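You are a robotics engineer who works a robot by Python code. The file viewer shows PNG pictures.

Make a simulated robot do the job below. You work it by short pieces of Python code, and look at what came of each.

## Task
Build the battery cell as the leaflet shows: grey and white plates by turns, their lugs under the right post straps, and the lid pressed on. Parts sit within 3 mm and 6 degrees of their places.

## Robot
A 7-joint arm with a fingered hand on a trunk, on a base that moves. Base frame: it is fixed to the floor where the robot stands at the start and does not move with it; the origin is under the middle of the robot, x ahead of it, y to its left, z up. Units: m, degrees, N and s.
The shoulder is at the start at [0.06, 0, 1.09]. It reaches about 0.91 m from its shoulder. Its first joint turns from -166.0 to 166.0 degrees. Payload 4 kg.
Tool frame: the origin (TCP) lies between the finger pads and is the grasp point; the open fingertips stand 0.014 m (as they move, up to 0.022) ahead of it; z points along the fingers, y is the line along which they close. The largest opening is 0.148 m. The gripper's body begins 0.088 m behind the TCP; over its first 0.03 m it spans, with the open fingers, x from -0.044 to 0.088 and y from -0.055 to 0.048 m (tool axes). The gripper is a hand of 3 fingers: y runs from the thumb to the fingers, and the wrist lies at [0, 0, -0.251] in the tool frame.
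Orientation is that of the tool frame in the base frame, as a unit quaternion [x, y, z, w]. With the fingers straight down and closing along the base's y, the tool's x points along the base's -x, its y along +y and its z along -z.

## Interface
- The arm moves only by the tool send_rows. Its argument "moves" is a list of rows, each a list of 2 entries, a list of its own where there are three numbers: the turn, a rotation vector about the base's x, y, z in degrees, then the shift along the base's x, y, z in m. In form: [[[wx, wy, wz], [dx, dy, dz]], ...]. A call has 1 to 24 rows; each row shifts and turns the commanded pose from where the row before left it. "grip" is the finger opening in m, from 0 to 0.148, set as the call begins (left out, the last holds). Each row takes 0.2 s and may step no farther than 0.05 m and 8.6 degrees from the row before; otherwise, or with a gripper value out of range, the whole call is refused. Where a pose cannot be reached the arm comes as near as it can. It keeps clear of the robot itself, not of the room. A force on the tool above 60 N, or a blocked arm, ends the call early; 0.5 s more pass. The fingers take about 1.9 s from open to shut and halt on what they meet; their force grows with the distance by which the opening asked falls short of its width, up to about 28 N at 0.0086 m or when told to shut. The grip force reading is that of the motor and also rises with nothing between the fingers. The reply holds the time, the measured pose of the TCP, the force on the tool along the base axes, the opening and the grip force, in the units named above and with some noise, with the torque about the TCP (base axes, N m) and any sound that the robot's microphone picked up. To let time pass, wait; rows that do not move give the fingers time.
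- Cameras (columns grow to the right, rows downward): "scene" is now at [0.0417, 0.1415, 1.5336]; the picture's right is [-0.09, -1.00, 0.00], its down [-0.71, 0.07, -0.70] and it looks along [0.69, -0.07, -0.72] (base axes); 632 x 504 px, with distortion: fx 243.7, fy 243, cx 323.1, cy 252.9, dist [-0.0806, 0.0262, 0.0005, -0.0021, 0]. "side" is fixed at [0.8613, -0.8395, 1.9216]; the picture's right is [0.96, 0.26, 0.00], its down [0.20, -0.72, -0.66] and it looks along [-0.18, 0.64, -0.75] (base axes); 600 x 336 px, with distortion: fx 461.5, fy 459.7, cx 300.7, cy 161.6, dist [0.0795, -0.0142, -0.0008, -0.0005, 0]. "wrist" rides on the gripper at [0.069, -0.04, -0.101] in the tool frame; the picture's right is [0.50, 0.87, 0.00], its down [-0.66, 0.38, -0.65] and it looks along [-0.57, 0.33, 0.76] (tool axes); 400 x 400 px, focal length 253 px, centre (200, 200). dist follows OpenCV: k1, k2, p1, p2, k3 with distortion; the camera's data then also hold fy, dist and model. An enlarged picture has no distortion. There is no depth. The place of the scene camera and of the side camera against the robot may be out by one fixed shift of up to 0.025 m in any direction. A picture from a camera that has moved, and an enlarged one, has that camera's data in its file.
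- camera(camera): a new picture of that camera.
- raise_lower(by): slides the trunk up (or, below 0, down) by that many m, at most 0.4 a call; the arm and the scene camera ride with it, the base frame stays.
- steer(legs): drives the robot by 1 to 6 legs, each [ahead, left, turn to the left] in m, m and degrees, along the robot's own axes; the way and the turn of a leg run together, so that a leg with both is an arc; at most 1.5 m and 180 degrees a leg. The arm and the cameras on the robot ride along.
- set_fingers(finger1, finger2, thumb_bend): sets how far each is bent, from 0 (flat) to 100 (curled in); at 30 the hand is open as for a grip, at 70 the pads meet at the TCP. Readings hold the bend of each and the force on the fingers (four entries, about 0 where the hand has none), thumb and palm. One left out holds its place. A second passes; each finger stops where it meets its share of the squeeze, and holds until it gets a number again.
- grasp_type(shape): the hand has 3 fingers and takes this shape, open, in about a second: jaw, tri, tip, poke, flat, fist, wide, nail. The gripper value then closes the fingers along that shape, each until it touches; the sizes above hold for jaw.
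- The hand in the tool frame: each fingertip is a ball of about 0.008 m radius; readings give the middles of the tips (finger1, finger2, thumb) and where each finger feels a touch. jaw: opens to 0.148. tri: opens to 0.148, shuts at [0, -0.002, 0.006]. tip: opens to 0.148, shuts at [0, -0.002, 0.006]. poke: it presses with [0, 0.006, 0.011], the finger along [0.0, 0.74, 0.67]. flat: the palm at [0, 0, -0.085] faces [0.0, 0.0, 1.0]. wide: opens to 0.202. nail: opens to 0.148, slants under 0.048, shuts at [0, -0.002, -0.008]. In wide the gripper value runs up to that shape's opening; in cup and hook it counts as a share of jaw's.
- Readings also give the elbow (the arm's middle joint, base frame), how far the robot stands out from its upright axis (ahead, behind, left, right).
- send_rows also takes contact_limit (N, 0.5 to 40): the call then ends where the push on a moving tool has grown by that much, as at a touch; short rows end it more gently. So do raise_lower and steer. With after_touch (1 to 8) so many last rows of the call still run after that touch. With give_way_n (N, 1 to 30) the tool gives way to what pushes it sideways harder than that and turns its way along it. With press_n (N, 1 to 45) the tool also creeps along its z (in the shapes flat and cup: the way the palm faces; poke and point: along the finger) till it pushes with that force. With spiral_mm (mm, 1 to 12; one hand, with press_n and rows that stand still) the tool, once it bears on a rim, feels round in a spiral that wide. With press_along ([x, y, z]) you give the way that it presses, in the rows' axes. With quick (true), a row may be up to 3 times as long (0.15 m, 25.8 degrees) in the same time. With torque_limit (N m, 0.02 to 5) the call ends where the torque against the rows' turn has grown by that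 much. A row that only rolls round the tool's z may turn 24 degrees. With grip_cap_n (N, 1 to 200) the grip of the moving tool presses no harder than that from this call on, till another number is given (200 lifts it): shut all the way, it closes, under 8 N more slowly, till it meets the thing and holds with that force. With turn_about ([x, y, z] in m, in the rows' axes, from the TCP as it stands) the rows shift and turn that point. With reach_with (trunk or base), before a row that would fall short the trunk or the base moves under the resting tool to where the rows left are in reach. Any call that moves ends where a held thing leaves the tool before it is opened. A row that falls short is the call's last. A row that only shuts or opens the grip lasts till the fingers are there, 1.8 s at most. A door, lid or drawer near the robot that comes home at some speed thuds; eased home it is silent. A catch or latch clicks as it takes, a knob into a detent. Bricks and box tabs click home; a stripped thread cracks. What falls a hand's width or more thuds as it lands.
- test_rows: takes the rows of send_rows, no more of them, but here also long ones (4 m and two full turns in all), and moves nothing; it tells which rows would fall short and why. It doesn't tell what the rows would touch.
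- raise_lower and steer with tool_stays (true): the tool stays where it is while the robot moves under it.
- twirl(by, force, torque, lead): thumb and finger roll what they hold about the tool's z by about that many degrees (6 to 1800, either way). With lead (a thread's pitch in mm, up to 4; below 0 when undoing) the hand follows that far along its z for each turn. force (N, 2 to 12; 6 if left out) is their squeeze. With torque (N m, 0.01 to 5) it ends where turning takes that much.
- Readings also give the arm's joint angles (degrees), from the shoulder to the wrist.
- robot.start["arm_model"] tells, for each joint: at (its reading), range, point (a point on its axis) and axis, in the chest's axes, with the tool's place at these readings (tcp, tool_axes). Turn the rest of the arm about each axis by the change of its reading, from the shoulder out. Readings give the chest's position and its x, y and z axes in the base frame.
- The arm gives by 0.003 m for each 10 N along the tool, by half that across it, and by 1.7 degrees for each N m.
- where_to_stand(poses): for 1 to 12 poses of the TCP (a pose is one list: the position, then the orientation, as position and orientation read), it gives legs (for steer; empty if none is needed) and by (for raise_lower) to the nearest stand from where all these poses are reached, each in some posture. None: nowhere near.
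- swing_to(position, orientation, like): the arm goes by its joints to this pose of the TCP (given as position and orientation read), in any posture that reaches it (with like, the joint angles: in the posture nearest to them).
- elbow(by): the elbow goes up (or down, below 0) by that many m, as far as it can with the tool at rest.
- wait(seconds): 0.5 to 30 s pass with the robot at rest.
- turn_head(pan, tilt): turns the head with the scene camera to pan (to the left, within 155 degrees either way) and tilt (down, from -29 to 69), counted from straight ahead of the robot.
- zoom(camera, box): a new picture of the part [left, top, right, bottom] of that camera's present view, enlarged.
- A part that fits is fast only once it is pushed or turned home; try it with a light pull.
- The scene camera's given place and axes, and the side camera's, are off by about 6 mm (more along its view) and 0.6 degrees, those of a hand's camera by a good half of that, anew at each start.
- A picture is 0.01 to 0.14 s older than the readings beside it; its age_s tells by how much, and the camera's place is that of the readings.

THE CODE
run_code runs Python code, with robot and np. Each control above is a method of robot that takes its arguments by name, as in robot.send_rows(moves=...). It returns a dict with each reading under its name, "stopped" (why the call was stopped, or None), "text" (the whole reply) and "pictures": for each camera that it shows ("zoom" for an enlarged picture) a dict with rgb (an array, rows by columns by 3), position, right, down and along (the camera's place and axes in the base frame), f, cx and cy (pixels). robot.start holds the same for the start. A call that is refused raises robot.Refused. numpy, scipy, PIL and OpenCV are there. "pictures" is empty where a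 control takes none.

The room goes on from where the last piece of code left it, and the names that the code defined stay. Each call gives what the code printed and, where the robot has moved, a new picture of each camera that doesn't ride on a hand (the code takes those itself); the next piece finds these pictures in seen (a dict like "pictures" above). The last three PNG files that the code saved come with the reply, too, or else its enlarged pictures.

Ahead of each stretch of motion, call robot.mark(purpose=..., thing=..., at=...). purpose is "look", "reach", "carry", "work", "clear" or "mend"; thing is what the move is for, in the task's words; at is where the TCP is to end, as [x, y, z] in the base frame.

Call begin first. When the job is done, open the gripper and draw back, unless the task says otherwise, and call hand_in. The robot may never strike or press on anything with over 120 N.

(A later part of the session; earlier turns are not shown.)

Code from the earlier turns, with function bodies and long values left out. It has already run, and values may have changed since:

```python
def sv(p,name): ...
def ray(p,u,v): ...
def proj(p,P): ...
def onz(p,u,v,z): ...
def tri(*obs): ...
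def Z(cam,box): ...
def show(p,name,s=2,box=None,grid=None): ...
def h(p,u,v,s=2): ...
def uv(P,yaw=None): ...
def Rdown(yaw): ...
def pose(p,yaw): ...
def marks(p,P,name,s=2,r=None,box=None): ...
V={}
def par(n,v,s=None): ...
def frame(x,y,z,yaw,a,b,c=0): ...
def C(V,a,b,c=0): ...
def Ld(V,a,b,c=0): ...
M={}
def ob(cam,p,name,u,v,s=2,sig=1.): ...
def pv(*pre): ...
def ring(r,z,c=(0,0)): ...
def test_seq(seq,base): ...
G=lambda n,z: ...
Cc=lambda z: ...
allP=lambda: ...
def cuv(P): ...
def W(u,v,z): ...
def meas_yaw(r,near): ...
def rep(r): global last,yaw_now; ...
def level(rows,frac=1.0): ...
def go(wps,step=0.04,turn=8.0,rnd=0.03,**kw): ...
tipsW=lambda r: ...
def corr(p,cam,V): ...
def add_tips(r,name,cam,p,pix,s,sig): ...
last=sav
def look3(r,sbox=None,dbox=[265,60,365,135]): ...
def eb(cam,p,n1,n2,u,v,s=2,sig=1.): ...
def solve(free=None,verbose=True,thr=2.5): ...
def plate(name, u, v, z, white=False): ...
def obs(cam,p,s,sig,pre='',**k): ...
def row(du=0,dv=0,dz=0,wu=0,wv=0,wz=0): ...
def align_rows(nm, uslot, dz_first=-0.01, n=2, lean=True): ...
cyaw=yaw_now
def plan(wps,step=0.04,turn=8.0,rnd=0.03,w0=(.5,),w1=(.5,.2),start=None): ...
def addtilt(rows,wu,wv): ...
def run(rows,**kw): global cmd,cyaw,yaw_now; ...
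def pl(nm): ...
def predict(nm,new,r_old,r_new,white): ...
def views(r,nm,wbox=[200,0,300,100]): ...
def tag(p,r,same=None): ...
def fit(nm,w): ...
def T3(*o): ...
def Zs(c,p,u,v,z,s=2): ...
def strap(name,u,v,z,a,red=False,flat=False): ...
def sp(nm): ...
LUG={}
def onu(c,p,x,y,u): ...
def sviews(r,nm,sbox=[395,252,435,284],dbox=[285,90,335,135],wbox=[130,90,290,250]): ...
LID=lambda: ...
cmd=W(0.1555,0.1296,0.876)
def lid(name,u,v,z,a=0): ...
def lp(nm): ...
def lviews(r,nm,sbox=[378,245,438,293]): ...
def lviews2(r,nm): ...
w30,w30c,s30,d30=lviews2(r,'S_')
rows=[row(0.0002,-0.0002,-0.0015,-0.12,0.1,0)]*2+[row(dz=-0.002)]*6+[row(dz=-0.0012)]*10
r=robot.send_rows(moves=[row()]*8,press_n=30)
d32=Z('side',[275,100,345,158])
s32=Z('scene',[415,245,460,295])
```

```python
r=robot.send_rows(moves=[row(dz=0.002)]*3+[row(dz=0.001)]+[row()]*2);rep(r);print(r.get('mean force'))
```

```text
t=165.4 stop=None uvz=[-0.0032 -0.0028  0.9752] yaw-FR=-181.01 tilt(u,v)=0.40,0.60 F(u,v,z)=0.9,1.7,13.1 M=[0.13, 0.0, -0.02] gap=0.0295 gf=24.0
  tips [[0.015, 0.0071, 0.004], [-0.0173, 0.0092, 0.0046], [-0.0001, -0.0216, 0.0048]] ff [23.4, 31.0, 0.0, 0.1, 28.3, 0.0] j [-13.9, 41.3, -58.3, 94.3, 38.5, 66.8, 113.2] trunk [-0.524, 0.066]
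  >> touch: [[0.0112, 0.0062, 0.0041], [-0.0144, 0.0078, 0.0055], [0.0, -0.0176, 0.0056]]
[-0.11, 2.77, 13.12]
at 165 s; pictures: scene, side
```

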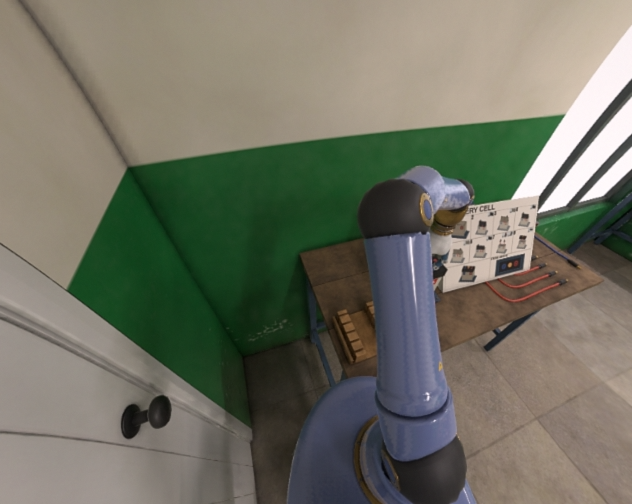

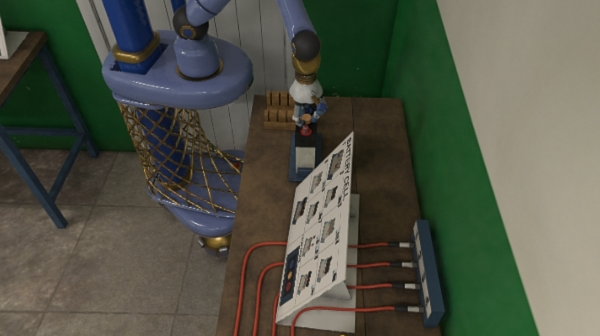

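```python
r=robot.send_rows(moves=[row(0,0.0003,0.002)]*3+[row(dz=0.0012),row(dz=0.0006)]+[row()]*2);rep(r);print(r.get('mean force'))
d33=Z('side',[275,100,345,158]);marks(corr(d33,'d',V),lp('T_'),'a.png')
```

```text
t=166.9 stop=None uvz=[-0.0025 -0.0036  0.9766] yaw-FR=-181.17 tilt(u,v)=0.24,0.62 F(u,v,z)=2.4,-1.9,-6.0 M=[0.01, -0.05, -0.07] gap=0.0293 gf=23.4
  tips [[0.015, 0.0071, 0.004], [-0.0172, 0.01, 0.0052], [-0.0001, -0.0216, 0.0048]] ff [21.8, 21.9, 0.0, 0.0, 24.2, 0.0] j [-14.2, 41.0, -58.5, 94.5, 38.1, 66.8, 113.5] trunk [-0.524, 0.066]
  >> touch: [[0.0114, 0.0062, 0.0042], [-0.0147, 0.0071, 0.0062], [-0.0017, -0.017, 0.0053]]
[2.31, -0.28, -5.27]
at 167 s; pictures: scene, side, a.png
```

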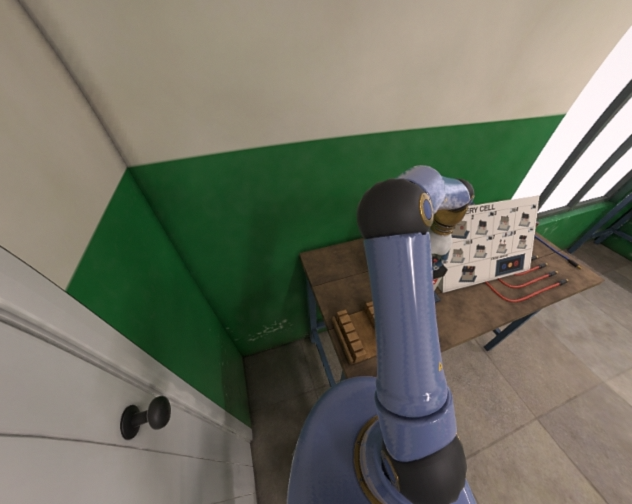

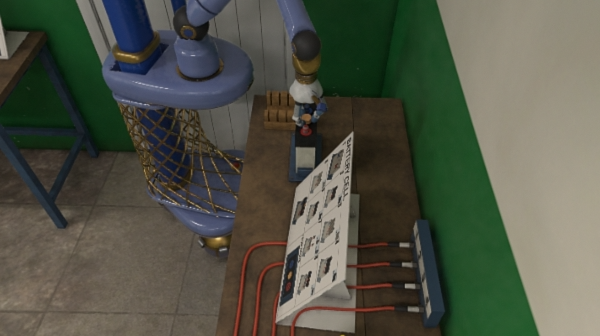

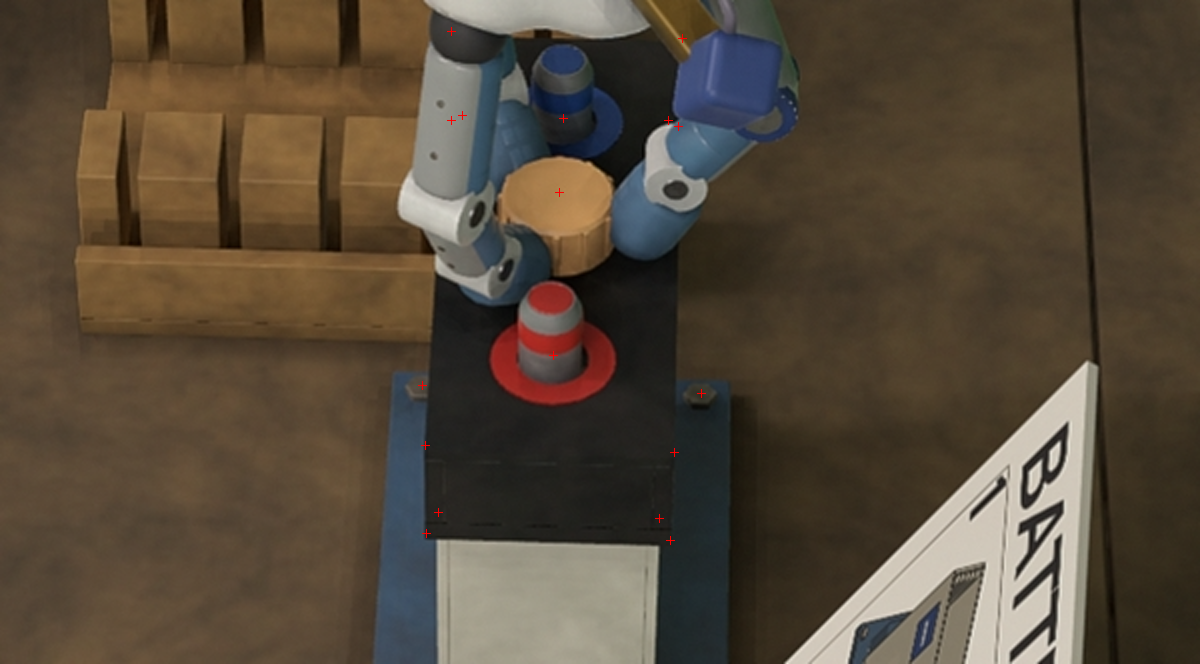

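```python
cmd=np.array(last['position'])+[0,0,0.002]
tgt=W(-0.075,0.17,1.08)
robot.mark(purpose='clear',thing='lid',at=list(map(float,tgt)))
r=run([row(dz=-0.001)],grip=0.048)
r=run(plan([(np.r_[cmd[:2],1.06],cyaw),(tgt,cyaw+20)],step=0.034,rnd=0.03,w0=(.3,.6),w1=(.6,.3,.1)))
d34=Z('side',[265,95,365,185]);marks(corr(d34,'d',V),lp('T_'),'a.png')
s34=Z('scene',[378,240,468,320]);marks(corr(s34,'s',V),lp('T_'),'b.png')
w34=robot.camera(camera='wrist')['pictures']['wrist'];show(w34,'c.png',2)
```

```text
t=167.6 stop=None uvz=[-0.0031 -0.0016  0.9764] yaw-FR=-181.17 tilt(u,v)=0.15,0.55 F(u,v,z)=0.3,-0.7,-0.8 M=[-0.02, -0.01, -0.03] gap=0.0332 gf=0.2
  tips [[0.0167, 0.0084, 0.0051], [-0.0197, 0.0089, 0.0055], [-0.0004, -0.024, 0.0046]] ff [0.3, 0.3, 0.1, 0.0, 0.8, 0.1] j [-14.2, 41.0, -58.6, 94.6, 38.1, 66.8, 113.4] trunk [-0.524, 0.066]
  >> touch: [[0.0115, 0.0055, 0.0048], -, [-0.0006, -0.0181, 0.0053]]
  cmd [-0.0025 -0.0036  0.9776] err [-0.0006  0.002  -0.0012]
t=170.1 stop=None uvz=[-0.0757  0.1694  1.0805] yaw-FR=-161.24 tilt(u,v)=0.05,0.57 F(u,v,z)=0.2,0.1,0.3 M=[-0.01, 0.02, -0.04] gap=0.0483 gf=0.1
  tips [[0.0267, 0.016, 0.0051], [-0.0281, 0.0164, 0.0059], [-0.0002, -0.0313, 0.0063]] ff [0.0, 0.0, 0.0, 0.0, 0.0, 0.0] j [-65.2, -9.3, -69.0, 116.5, -8.9, 67.2, 147.6] trunk [-0.524, 0.066]
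  cmd [-0.075  0.17   1.08 ] err [-0.0007 -0.0006  0.0005]
at 170 s; pictures: scene, side, a.png, b.png, c.png
```

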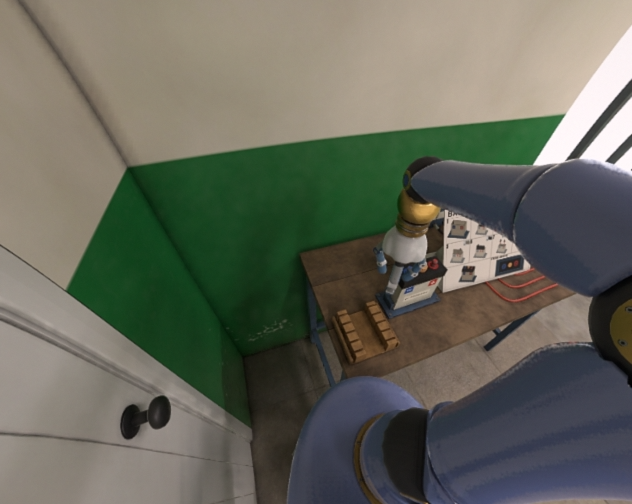

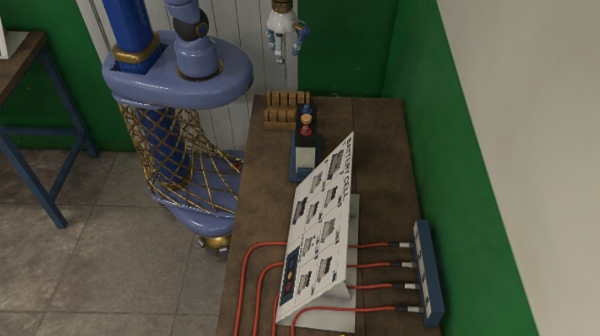

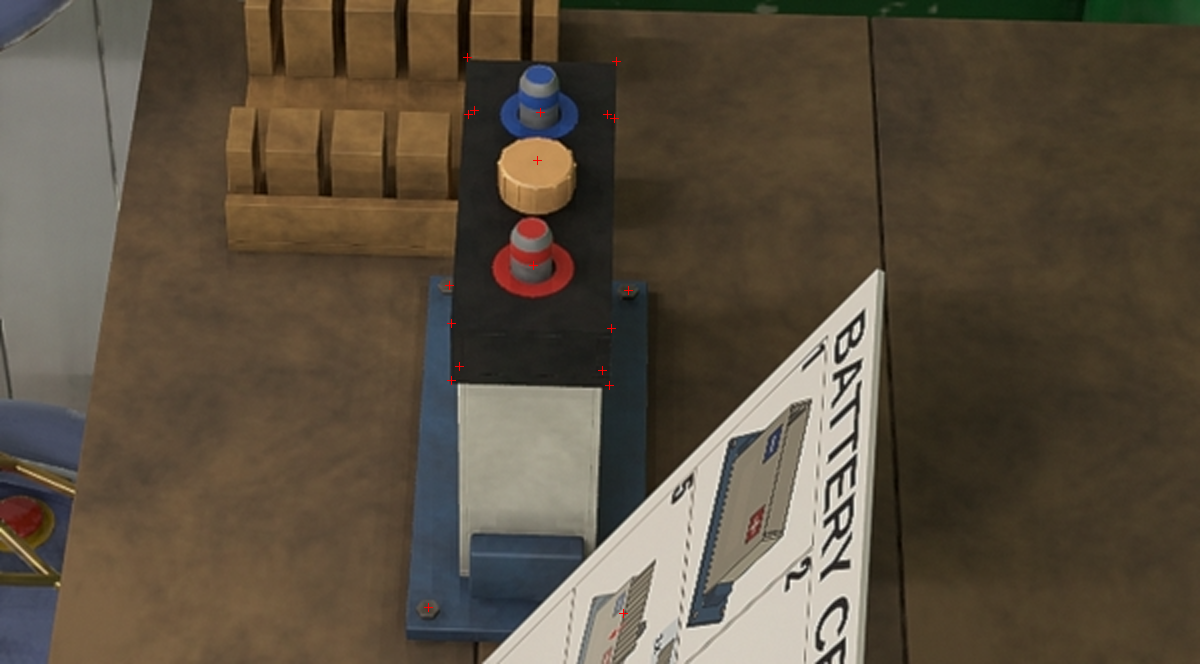

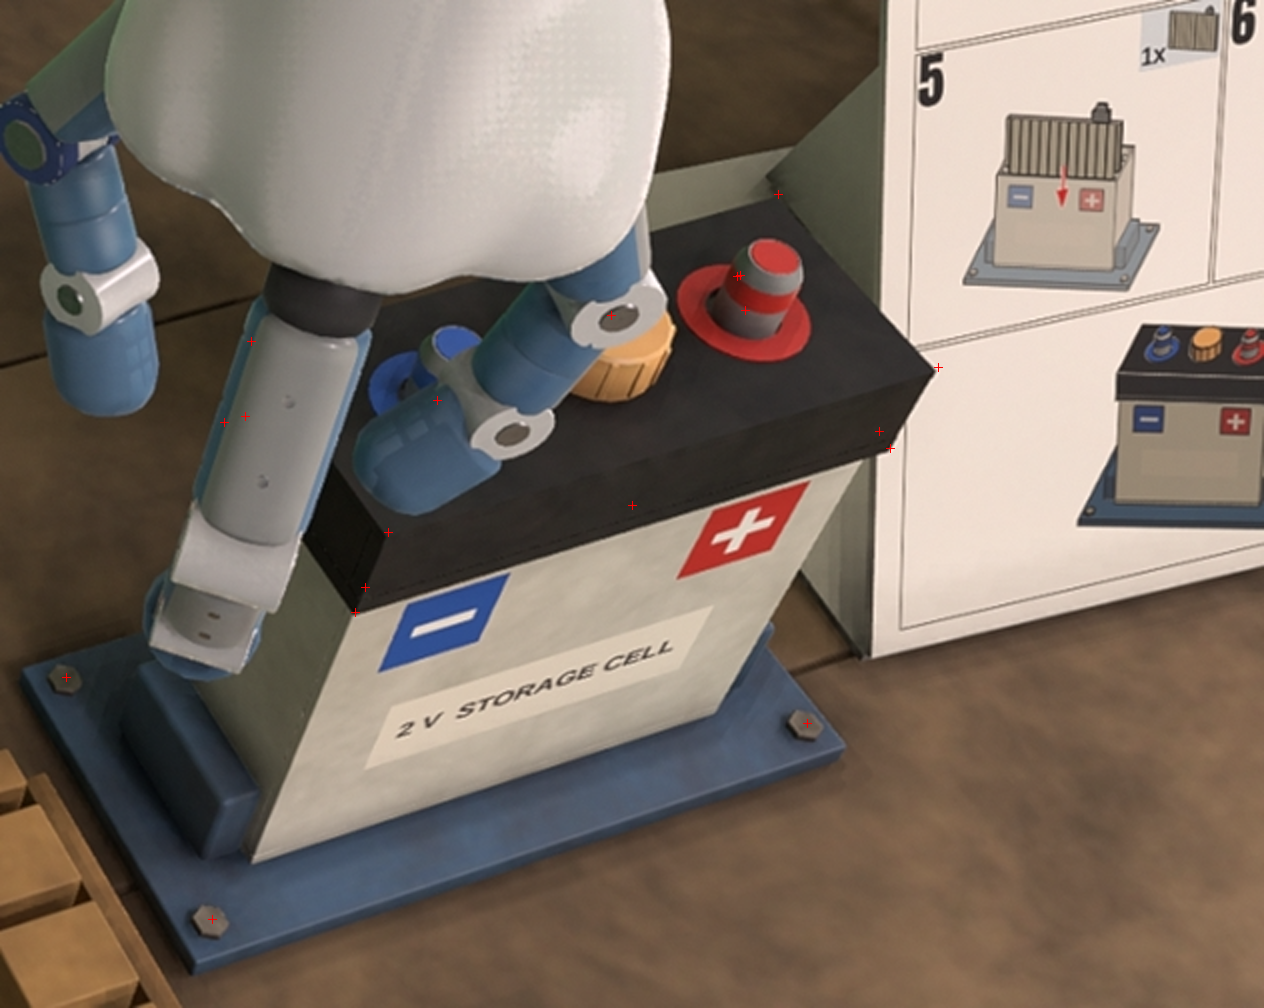

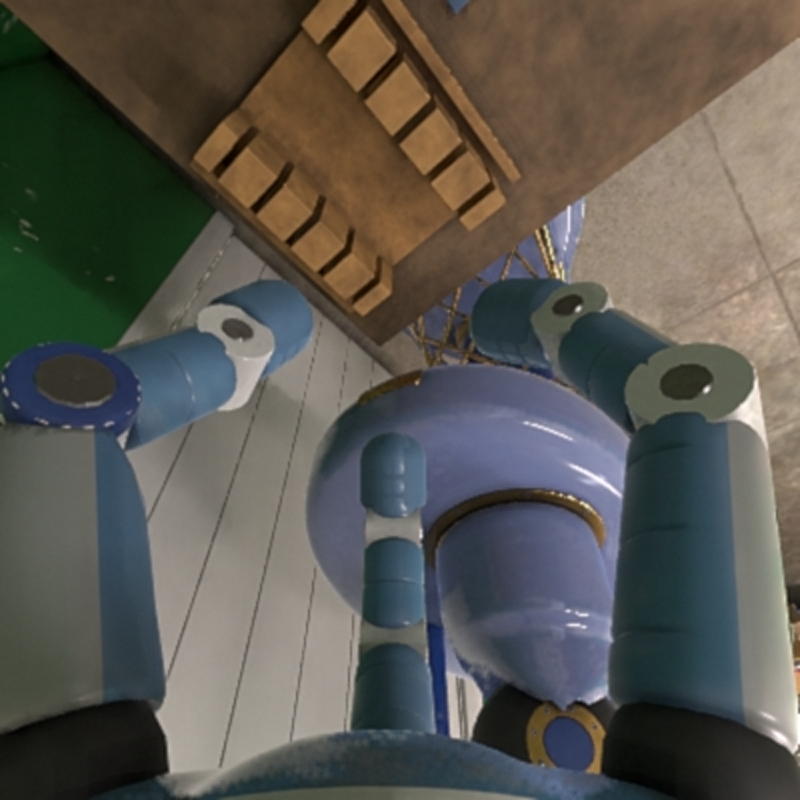

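Request:
hand_in()

```text
Handed in.
```

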